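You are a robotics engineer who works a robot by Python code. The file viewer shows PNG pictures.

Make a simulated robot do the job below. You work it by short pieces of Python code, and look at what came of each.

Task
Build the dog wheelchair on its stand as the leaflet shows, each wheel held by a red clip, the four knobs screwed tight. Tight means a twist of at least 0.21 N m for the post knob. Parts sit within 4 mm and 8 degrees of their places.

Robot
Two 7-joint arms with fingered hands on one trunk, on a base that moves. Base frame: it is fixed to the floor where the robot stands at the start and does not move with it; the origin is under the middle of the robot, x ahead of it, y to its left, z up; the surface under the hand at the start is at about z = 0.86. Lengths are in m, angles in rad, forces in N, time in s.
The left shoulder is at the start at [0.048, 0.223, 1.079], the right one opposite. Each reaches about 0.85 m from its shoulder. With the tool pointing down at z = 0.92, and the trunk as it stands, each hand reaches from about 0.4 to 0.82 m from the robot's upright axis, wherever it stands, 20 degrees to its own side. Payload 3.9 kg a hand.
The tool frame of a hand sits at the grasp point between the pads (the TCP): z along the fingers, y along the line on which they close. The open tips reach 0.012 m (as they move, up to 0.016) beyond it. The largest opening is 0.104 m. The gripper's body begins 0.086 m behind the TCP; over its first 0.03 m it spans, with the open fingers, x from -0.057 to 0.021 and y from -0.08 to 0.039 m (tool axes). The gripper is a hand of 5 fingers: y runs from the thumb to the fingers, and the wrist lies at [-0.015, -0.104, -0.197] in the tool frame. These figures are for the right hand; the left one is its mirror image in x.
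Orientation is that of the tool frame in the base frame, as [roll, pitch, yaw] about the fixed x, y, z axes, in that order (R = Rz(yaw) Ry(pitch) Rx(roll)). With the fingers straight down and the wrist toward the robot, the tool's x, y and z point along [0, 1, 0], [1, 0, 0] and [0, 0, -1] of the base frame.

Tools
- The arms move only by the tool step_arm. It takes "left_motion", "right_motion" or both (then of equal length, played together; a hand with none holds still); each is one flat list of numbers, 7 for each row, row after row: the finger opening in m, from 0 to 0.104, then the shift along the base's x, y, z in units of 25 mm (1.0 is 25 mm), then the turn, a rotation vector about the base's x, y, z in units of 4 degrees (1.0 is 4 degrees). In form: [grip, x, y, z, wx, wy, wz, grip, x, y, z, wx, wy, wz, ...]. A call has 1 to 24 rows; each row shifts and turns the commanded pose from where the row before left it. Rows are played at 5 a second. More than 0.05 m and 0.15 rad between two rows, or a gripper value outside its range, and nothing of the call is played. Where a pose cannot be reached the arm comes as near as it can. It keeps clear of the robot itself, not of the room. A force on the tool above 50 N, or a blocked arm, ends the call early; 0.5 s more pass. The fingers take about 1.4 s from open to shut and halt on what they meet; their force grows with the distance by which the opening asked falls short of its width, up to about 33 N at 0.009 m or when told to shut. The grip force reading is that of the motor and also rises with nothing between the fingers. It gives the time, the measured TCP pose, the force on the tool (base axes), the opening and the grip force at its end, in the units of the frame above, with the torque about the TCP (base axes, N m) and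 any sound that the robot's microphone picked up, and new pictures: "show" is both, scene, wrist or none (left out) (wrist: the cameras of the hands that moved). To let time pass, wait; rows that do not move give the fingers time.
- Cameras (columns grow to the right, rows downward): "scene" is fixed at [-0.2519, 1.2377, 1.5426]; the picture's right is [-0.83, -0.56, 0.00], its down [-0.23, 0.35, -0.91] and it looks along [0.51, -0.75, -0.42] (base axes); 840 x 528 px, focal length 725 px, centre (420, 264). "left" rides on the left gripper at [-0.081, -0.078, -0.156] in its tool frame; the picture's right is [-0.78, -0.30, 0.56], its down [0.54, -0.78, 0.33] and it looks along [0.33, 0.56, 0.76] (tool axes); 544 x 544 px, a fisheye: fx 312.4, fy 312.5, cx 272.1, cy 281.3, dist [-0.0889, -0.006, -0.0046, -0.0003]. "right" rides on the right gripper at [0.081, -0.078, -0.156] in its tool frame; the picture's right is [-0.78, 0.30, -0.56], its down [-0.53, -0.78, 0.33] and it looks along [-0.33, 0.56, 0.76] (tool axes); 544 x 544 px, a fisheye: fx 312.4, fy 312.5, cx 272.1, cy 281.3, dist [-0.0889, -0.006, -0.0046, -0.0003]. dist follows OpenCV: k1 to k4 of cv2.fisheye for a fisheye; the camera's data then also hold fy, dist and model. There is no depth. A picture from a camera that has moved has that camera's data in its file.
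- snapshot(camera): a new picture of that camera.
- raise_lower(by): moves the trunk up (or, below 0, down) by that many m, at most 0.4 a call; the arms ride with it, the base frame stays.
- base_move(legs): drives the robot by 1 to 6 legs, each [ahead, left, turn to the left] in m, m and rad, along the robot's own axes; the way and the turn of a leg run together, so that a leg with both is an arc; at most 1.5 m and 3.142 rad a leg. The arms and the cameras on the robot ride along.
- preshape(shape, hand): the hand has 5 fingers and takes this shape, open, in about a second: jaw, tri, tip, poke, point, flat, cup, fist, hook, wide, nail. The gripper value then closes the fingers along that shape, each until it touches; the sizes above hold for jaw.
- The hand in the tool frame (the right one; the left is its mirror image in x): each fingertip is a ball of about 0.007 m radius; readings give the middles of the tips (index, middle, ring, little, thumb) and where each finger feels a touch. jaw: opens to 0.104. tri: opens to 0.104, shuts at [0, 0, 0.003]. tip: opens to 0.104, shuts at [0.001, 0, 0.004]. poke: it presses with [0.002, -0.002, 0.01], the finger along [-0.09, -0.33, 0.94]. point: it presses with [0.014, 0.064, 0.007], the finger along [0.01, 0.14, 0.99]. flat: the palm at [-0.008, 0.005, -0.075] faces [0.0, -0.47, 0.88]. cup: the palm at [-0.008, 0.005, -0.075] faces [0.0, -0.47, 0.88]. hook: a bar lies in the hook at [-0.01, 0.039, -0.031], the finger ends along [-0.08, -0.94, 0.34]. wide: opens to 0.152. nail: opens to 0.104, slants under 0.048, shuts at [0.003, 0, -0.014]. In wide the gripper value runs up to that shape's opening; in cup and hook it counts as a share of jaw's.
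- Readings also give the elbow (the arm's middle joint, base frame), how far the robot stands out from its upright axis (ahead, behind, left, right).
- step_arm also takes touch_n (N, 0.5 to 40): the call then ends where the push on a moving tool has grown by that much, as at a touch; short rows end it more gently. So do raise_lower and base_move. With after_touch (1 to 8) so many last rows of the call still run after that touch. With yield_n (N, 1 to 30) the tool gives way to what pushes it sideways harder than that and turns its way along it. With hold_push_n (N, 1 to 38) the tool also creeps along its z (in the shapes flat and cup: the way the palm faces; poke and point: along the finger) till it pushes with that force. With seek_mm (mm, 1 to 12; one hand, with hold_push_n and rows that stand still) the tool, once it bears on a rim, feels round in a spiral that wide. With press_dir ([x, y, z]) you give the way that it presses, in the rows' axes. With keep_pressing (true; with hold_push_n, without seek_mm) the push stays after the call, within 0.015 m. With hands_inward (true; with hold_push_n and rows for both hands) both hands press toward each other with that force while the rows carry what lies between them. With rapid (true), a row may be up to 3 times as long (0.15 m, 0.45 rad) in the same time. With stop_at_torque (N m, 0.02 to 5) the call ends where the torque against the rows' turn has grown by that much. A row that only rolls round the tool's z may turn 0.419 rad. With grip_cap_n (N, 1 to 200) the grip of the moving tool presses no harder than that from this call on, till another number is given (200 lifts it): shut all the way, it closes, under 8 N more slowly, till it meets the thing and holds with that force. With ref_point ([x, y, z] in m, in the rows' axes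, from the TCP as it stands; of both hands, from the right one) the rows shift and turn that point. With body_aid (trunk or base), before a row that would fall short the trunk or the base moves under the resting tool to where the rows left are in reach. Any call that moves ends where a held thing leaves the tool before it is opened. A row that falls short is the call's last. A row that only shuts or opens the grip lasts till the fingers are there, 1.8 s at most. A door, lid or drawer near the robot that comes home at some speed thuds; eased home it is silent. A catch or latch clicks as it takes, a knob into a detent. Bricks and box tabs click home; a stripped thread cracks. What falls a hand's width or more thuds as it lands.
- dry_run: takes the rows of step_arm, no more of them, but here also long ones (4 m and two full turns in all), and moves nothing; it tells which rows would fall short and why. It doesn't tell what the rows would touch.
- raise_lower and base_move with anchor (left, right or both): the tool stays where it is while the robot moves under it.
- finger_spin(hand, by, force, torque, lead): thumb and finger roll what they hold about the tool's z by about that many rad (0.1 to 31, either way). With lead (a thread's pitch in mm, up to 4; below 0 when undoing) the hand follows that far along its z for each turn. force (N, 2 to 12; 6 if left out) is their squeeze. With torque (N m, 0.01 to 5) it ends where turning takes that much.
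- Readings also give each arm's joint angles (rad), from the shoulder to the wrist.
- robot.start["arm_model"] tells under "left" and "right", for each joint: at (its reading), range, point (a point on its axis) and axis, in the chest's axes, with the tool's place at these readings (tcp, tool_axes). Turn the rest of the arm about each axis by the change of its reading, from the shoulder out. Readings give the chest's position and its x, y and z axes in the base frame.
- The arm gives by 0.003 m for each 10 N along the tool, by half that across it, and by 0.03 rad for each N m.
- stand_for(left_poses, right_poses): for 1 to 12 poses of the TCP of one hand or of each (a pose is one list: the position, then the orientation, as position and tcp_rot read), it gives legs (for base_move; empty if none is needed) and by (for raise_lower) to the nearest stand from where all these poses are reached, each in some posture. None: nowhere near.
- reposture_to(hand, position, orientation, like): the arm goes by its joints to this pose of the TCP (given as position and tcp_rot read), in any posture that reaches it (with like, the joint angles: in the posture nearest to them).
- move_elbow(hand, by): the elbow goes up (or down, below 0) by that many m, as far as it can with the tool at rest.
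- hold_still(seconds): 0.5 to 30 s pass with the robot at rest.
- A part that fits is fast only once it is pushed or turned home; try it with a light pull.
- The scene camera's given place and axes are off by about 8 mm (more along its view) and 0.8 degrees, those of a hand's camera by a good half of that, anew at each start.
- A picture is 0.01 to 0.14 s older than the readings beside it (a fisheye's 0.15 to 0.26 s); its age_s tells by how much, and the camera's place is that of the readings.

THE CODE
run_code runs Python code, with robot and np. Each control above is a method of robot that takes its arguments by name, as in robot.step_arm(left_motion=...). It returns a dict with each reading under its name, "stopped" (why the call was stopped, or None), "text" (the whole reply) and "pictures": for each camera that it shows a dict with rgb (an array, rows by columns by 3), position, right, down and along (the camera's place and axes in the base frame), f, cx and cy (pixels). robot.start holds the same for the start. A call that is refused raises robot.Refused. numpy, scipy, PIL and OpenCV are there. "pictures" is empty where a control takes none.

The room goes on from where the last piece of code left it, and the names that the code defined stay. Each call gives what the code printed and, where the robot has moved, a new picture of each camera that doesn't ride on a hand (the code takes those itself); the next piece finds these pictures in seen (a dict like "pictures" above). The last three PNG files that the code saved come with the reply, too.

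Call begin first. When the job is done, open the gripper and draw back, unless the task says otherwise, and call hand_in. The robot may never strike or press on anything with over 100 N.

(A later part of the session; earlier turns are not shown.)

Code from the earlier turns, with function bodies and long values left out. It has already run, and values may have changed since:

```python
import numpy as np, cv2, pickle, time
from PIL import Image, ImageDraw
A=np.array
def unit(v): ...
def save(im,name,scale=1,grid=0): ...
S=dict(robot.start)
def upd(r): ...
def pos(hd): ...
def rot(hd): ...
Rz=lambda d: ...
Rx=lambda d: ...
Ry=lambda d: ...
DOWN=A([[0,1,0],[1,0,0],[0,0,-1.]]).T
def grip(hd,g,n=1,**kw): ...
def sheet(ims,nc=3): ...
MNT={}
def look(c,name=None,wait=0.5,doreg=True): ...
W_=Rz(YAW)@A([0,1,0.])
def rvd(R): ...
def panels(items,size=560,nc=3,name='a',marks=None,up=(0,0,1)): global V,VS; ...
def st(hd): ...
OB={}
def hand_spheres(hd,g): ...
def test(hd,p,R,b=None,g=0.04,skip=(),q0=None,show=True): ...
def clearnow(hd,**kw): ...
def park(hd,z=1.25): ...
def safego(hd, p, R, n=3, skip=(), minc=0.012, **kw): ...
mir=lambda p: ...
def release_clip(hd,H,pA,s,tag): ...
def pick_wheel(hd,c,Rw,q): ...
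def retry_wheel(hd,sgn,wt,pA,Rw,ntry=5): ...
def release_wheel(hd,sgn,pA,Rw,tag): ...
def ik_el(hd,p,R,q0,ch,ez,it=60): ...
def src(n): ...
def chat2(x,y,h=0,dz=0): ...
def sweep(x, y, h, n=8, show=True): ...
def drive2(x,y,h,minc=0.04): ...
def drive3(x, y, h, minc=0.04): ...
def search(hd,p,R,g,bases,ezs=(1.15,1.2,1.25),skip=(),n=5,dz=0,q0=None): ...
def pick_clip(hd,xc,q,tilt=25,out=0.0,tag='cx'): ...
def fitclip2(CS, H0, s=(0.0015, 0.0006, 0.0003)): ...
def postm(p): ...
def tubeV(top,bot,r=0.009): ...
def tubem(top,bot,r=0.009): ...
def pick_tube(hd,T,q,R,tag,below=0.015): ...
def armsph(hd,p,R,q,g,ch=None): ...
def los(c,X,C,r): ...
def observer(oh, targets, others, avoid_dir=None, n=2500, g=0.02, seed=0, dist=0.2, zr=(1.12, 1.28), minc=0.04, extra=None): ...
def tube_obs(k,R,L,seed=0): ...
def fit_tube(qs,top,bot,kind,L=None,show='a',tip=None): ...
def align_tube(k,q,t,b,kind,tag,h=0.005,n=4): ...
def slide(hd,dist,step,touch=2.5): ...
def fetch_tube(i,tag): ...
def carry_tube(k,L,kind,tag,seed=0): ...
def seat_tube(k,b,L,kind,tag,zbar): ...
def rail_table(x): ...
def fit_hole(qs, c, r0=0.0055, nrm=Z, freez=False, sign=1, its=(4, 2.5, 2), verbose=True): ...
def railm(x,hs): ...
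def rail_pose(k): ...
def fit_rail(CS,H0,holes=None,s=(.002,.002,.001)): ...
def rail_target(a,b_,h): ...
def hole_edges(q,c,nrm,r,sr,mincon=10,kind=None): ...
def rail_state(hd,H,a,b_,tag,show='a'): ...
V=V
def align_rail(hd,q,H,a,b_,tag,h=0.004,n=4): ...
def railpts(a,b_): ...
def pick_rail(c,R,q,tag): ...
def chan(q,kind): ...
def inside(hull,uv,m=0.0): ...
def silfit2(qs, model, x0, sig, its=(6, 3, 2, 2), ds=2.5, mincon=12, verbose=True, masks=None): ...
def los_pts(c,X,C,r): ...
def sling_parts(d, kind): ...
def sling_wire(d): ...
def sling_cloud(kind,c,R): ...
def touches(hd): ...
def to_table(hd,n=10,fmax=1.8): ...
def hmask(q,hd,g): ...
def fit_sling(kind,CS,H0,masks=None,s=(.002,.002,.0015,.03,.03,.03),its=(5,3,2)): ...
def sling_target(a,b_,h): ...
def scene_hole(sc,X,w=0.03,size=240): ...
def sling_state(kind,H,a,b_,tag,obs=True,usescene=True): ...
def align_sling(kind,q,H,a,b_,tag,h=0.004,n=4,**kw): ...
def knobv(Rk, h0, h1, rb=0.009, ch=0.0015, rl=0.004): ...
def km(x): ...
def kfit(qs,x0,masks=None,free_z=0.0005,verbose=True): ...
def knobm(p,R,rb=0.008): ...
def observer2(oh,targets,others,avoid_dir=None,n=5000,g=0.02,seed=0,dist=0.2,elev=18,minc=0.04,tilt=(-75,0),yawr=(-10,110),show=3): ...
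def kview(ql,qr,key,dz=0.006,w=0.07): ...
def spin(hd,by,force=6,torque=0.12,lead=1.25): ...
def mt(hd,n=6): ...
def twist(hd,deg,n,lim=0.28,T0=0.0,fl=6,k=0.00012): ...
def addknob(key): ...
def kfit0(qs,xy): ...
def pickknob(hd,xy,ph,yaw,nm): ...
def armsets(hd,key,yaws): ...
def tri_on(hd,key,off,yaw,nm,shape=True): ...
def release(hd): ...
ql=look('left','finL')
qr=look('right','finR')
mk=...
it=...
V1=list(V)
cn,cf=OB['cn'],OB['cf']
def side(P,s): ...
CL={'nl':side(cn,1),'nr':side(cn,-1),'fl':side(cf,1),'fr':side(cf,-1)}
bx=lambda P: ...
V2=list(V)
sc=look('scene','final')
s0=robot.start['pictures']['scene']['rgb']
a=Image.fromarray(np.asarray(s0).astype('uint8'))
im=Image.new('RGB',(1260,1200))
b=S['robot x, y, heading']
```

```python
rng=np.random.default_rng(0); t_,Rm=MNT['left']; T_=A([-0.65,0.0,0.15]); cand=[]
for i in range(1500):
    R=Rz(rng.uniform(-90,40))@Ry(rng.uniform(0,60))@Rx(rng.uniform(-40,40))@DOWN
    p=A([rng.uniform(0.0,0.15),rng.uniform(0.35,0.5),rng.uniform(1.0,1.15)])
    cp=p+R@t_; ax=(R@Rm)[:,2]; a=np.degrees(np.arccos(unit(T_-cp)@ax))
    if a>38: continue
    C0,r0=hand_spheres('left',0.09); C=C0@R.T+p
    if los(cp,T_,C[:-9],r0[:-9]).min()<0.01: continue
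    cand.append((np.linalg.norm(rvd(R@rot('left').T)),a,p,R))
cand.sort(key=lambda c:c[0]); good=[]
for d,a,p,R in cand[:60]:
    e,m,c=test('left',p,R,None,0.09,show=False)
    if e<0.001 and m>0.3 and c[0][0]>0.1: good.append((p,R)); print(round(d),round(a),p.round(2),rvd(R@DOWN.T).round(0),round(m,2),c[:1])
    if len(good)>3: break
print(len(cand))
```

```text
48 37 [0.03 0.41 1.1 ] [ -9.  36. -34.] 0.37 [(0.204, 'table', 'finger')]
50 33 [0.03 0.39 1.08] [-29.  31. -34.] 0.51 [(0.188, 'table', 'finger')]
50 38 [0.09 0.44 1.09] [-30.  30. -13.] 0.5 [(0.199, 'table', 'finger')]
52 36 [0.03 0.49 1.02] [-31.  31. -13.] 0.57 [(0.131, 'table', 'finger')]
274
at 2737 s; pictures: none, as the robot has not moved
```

```python
p,R=good[1]; pp,Rp=pos('left'),rot('left')
safego('left',p,R,n=3,minc=0.05)
q=look('left','back',doreg=False)
Image.fromarray(q['rgb'].astype('uint8')).resize((900,900),Image.LANCZOS).save('b.png')
safego('left',pp,Rp,n=3,minc=0.05)
clearnow('left'); clearnow('right'); st('right'); print(S.get('heard'))
```

```text
left p [0.0305 0.3909 1.0797] rv [-29.3  31.3 -33.7] F [-0.2, 0.0, 0.6] T [0.0, 0.0, 0.02] gap 0.0935 gf 0.1 stop None
   elbow [-0.2194, 0.5241, 1.286] [ 1.26  1.7  -1.37  1.75  2.25 -1.5  -0.4 ] [(0.188, 'table', 'finger'), (0.294, 'wnl', 'finger'), (0.314, 'railL', 'finger'), (0.336, 'teal', 'finger')]
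left p [0.2151 0.2492 1.2788] rv [ -3.3 -11.1 -25.3] F [-0.6, -0.5, -0.2] T [0.01, -0.01, -0.01] gap 0.0934 gf 0.0 stop None
   elbow [-0.0984, 0.5049, 1.2962] [ 1.72  1.3  -1.11  2.02  1.62 -1.28  0.35] [(0.215, 'Knl', 'finger'), (0.227, 'railL', 'finger'), (0.232, 'postnl', 'finger'), (0.234, 'teal', 'finger')]
   clear [(0.216, 'Knl', 'finger'), (0.228, 'railL', 'finger'), (0.233, 'postnl', 'finger'), (0.235, 'teal', 'finger')]
   clear [(0.31, 'Knr', 'finger'), (0.322, 'table', 'upper'), (0.323, 'teal', 'finger'), (0.324, 'railR', 'finger')]
right p [ 0.2064 -0.312   1.2817] rv [  2.7 -11.8  24.5] F [-0.4, -0.3, -0.3] T [0.03, 0.01, -0.04] gap 0.0916 gf 0.1 stop None
None
at 2747 s; pictures: scene, b.png
```

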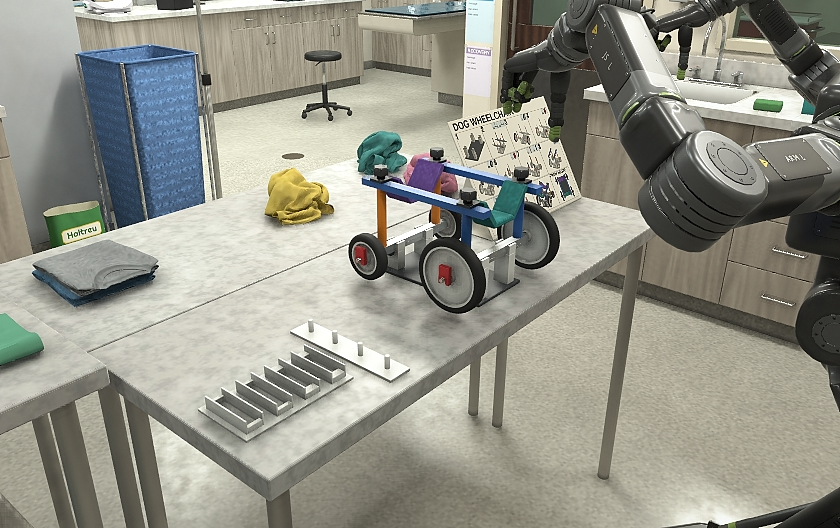

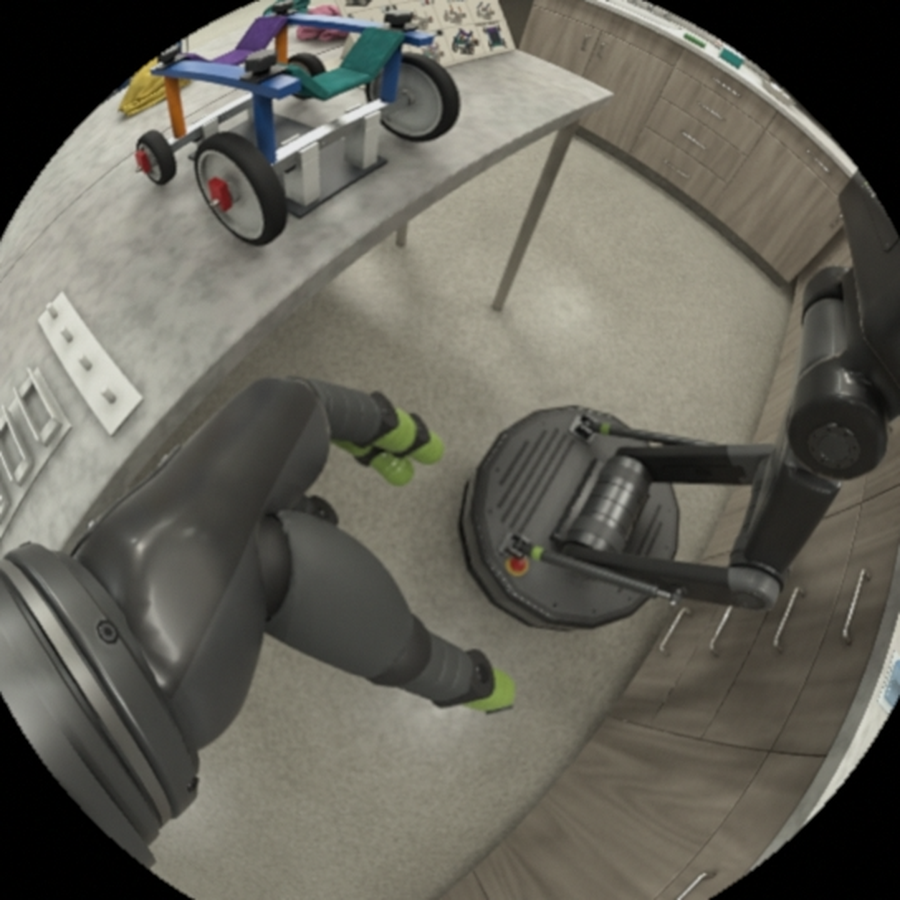

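Request:
hand_in()

```text
Handed in.
```

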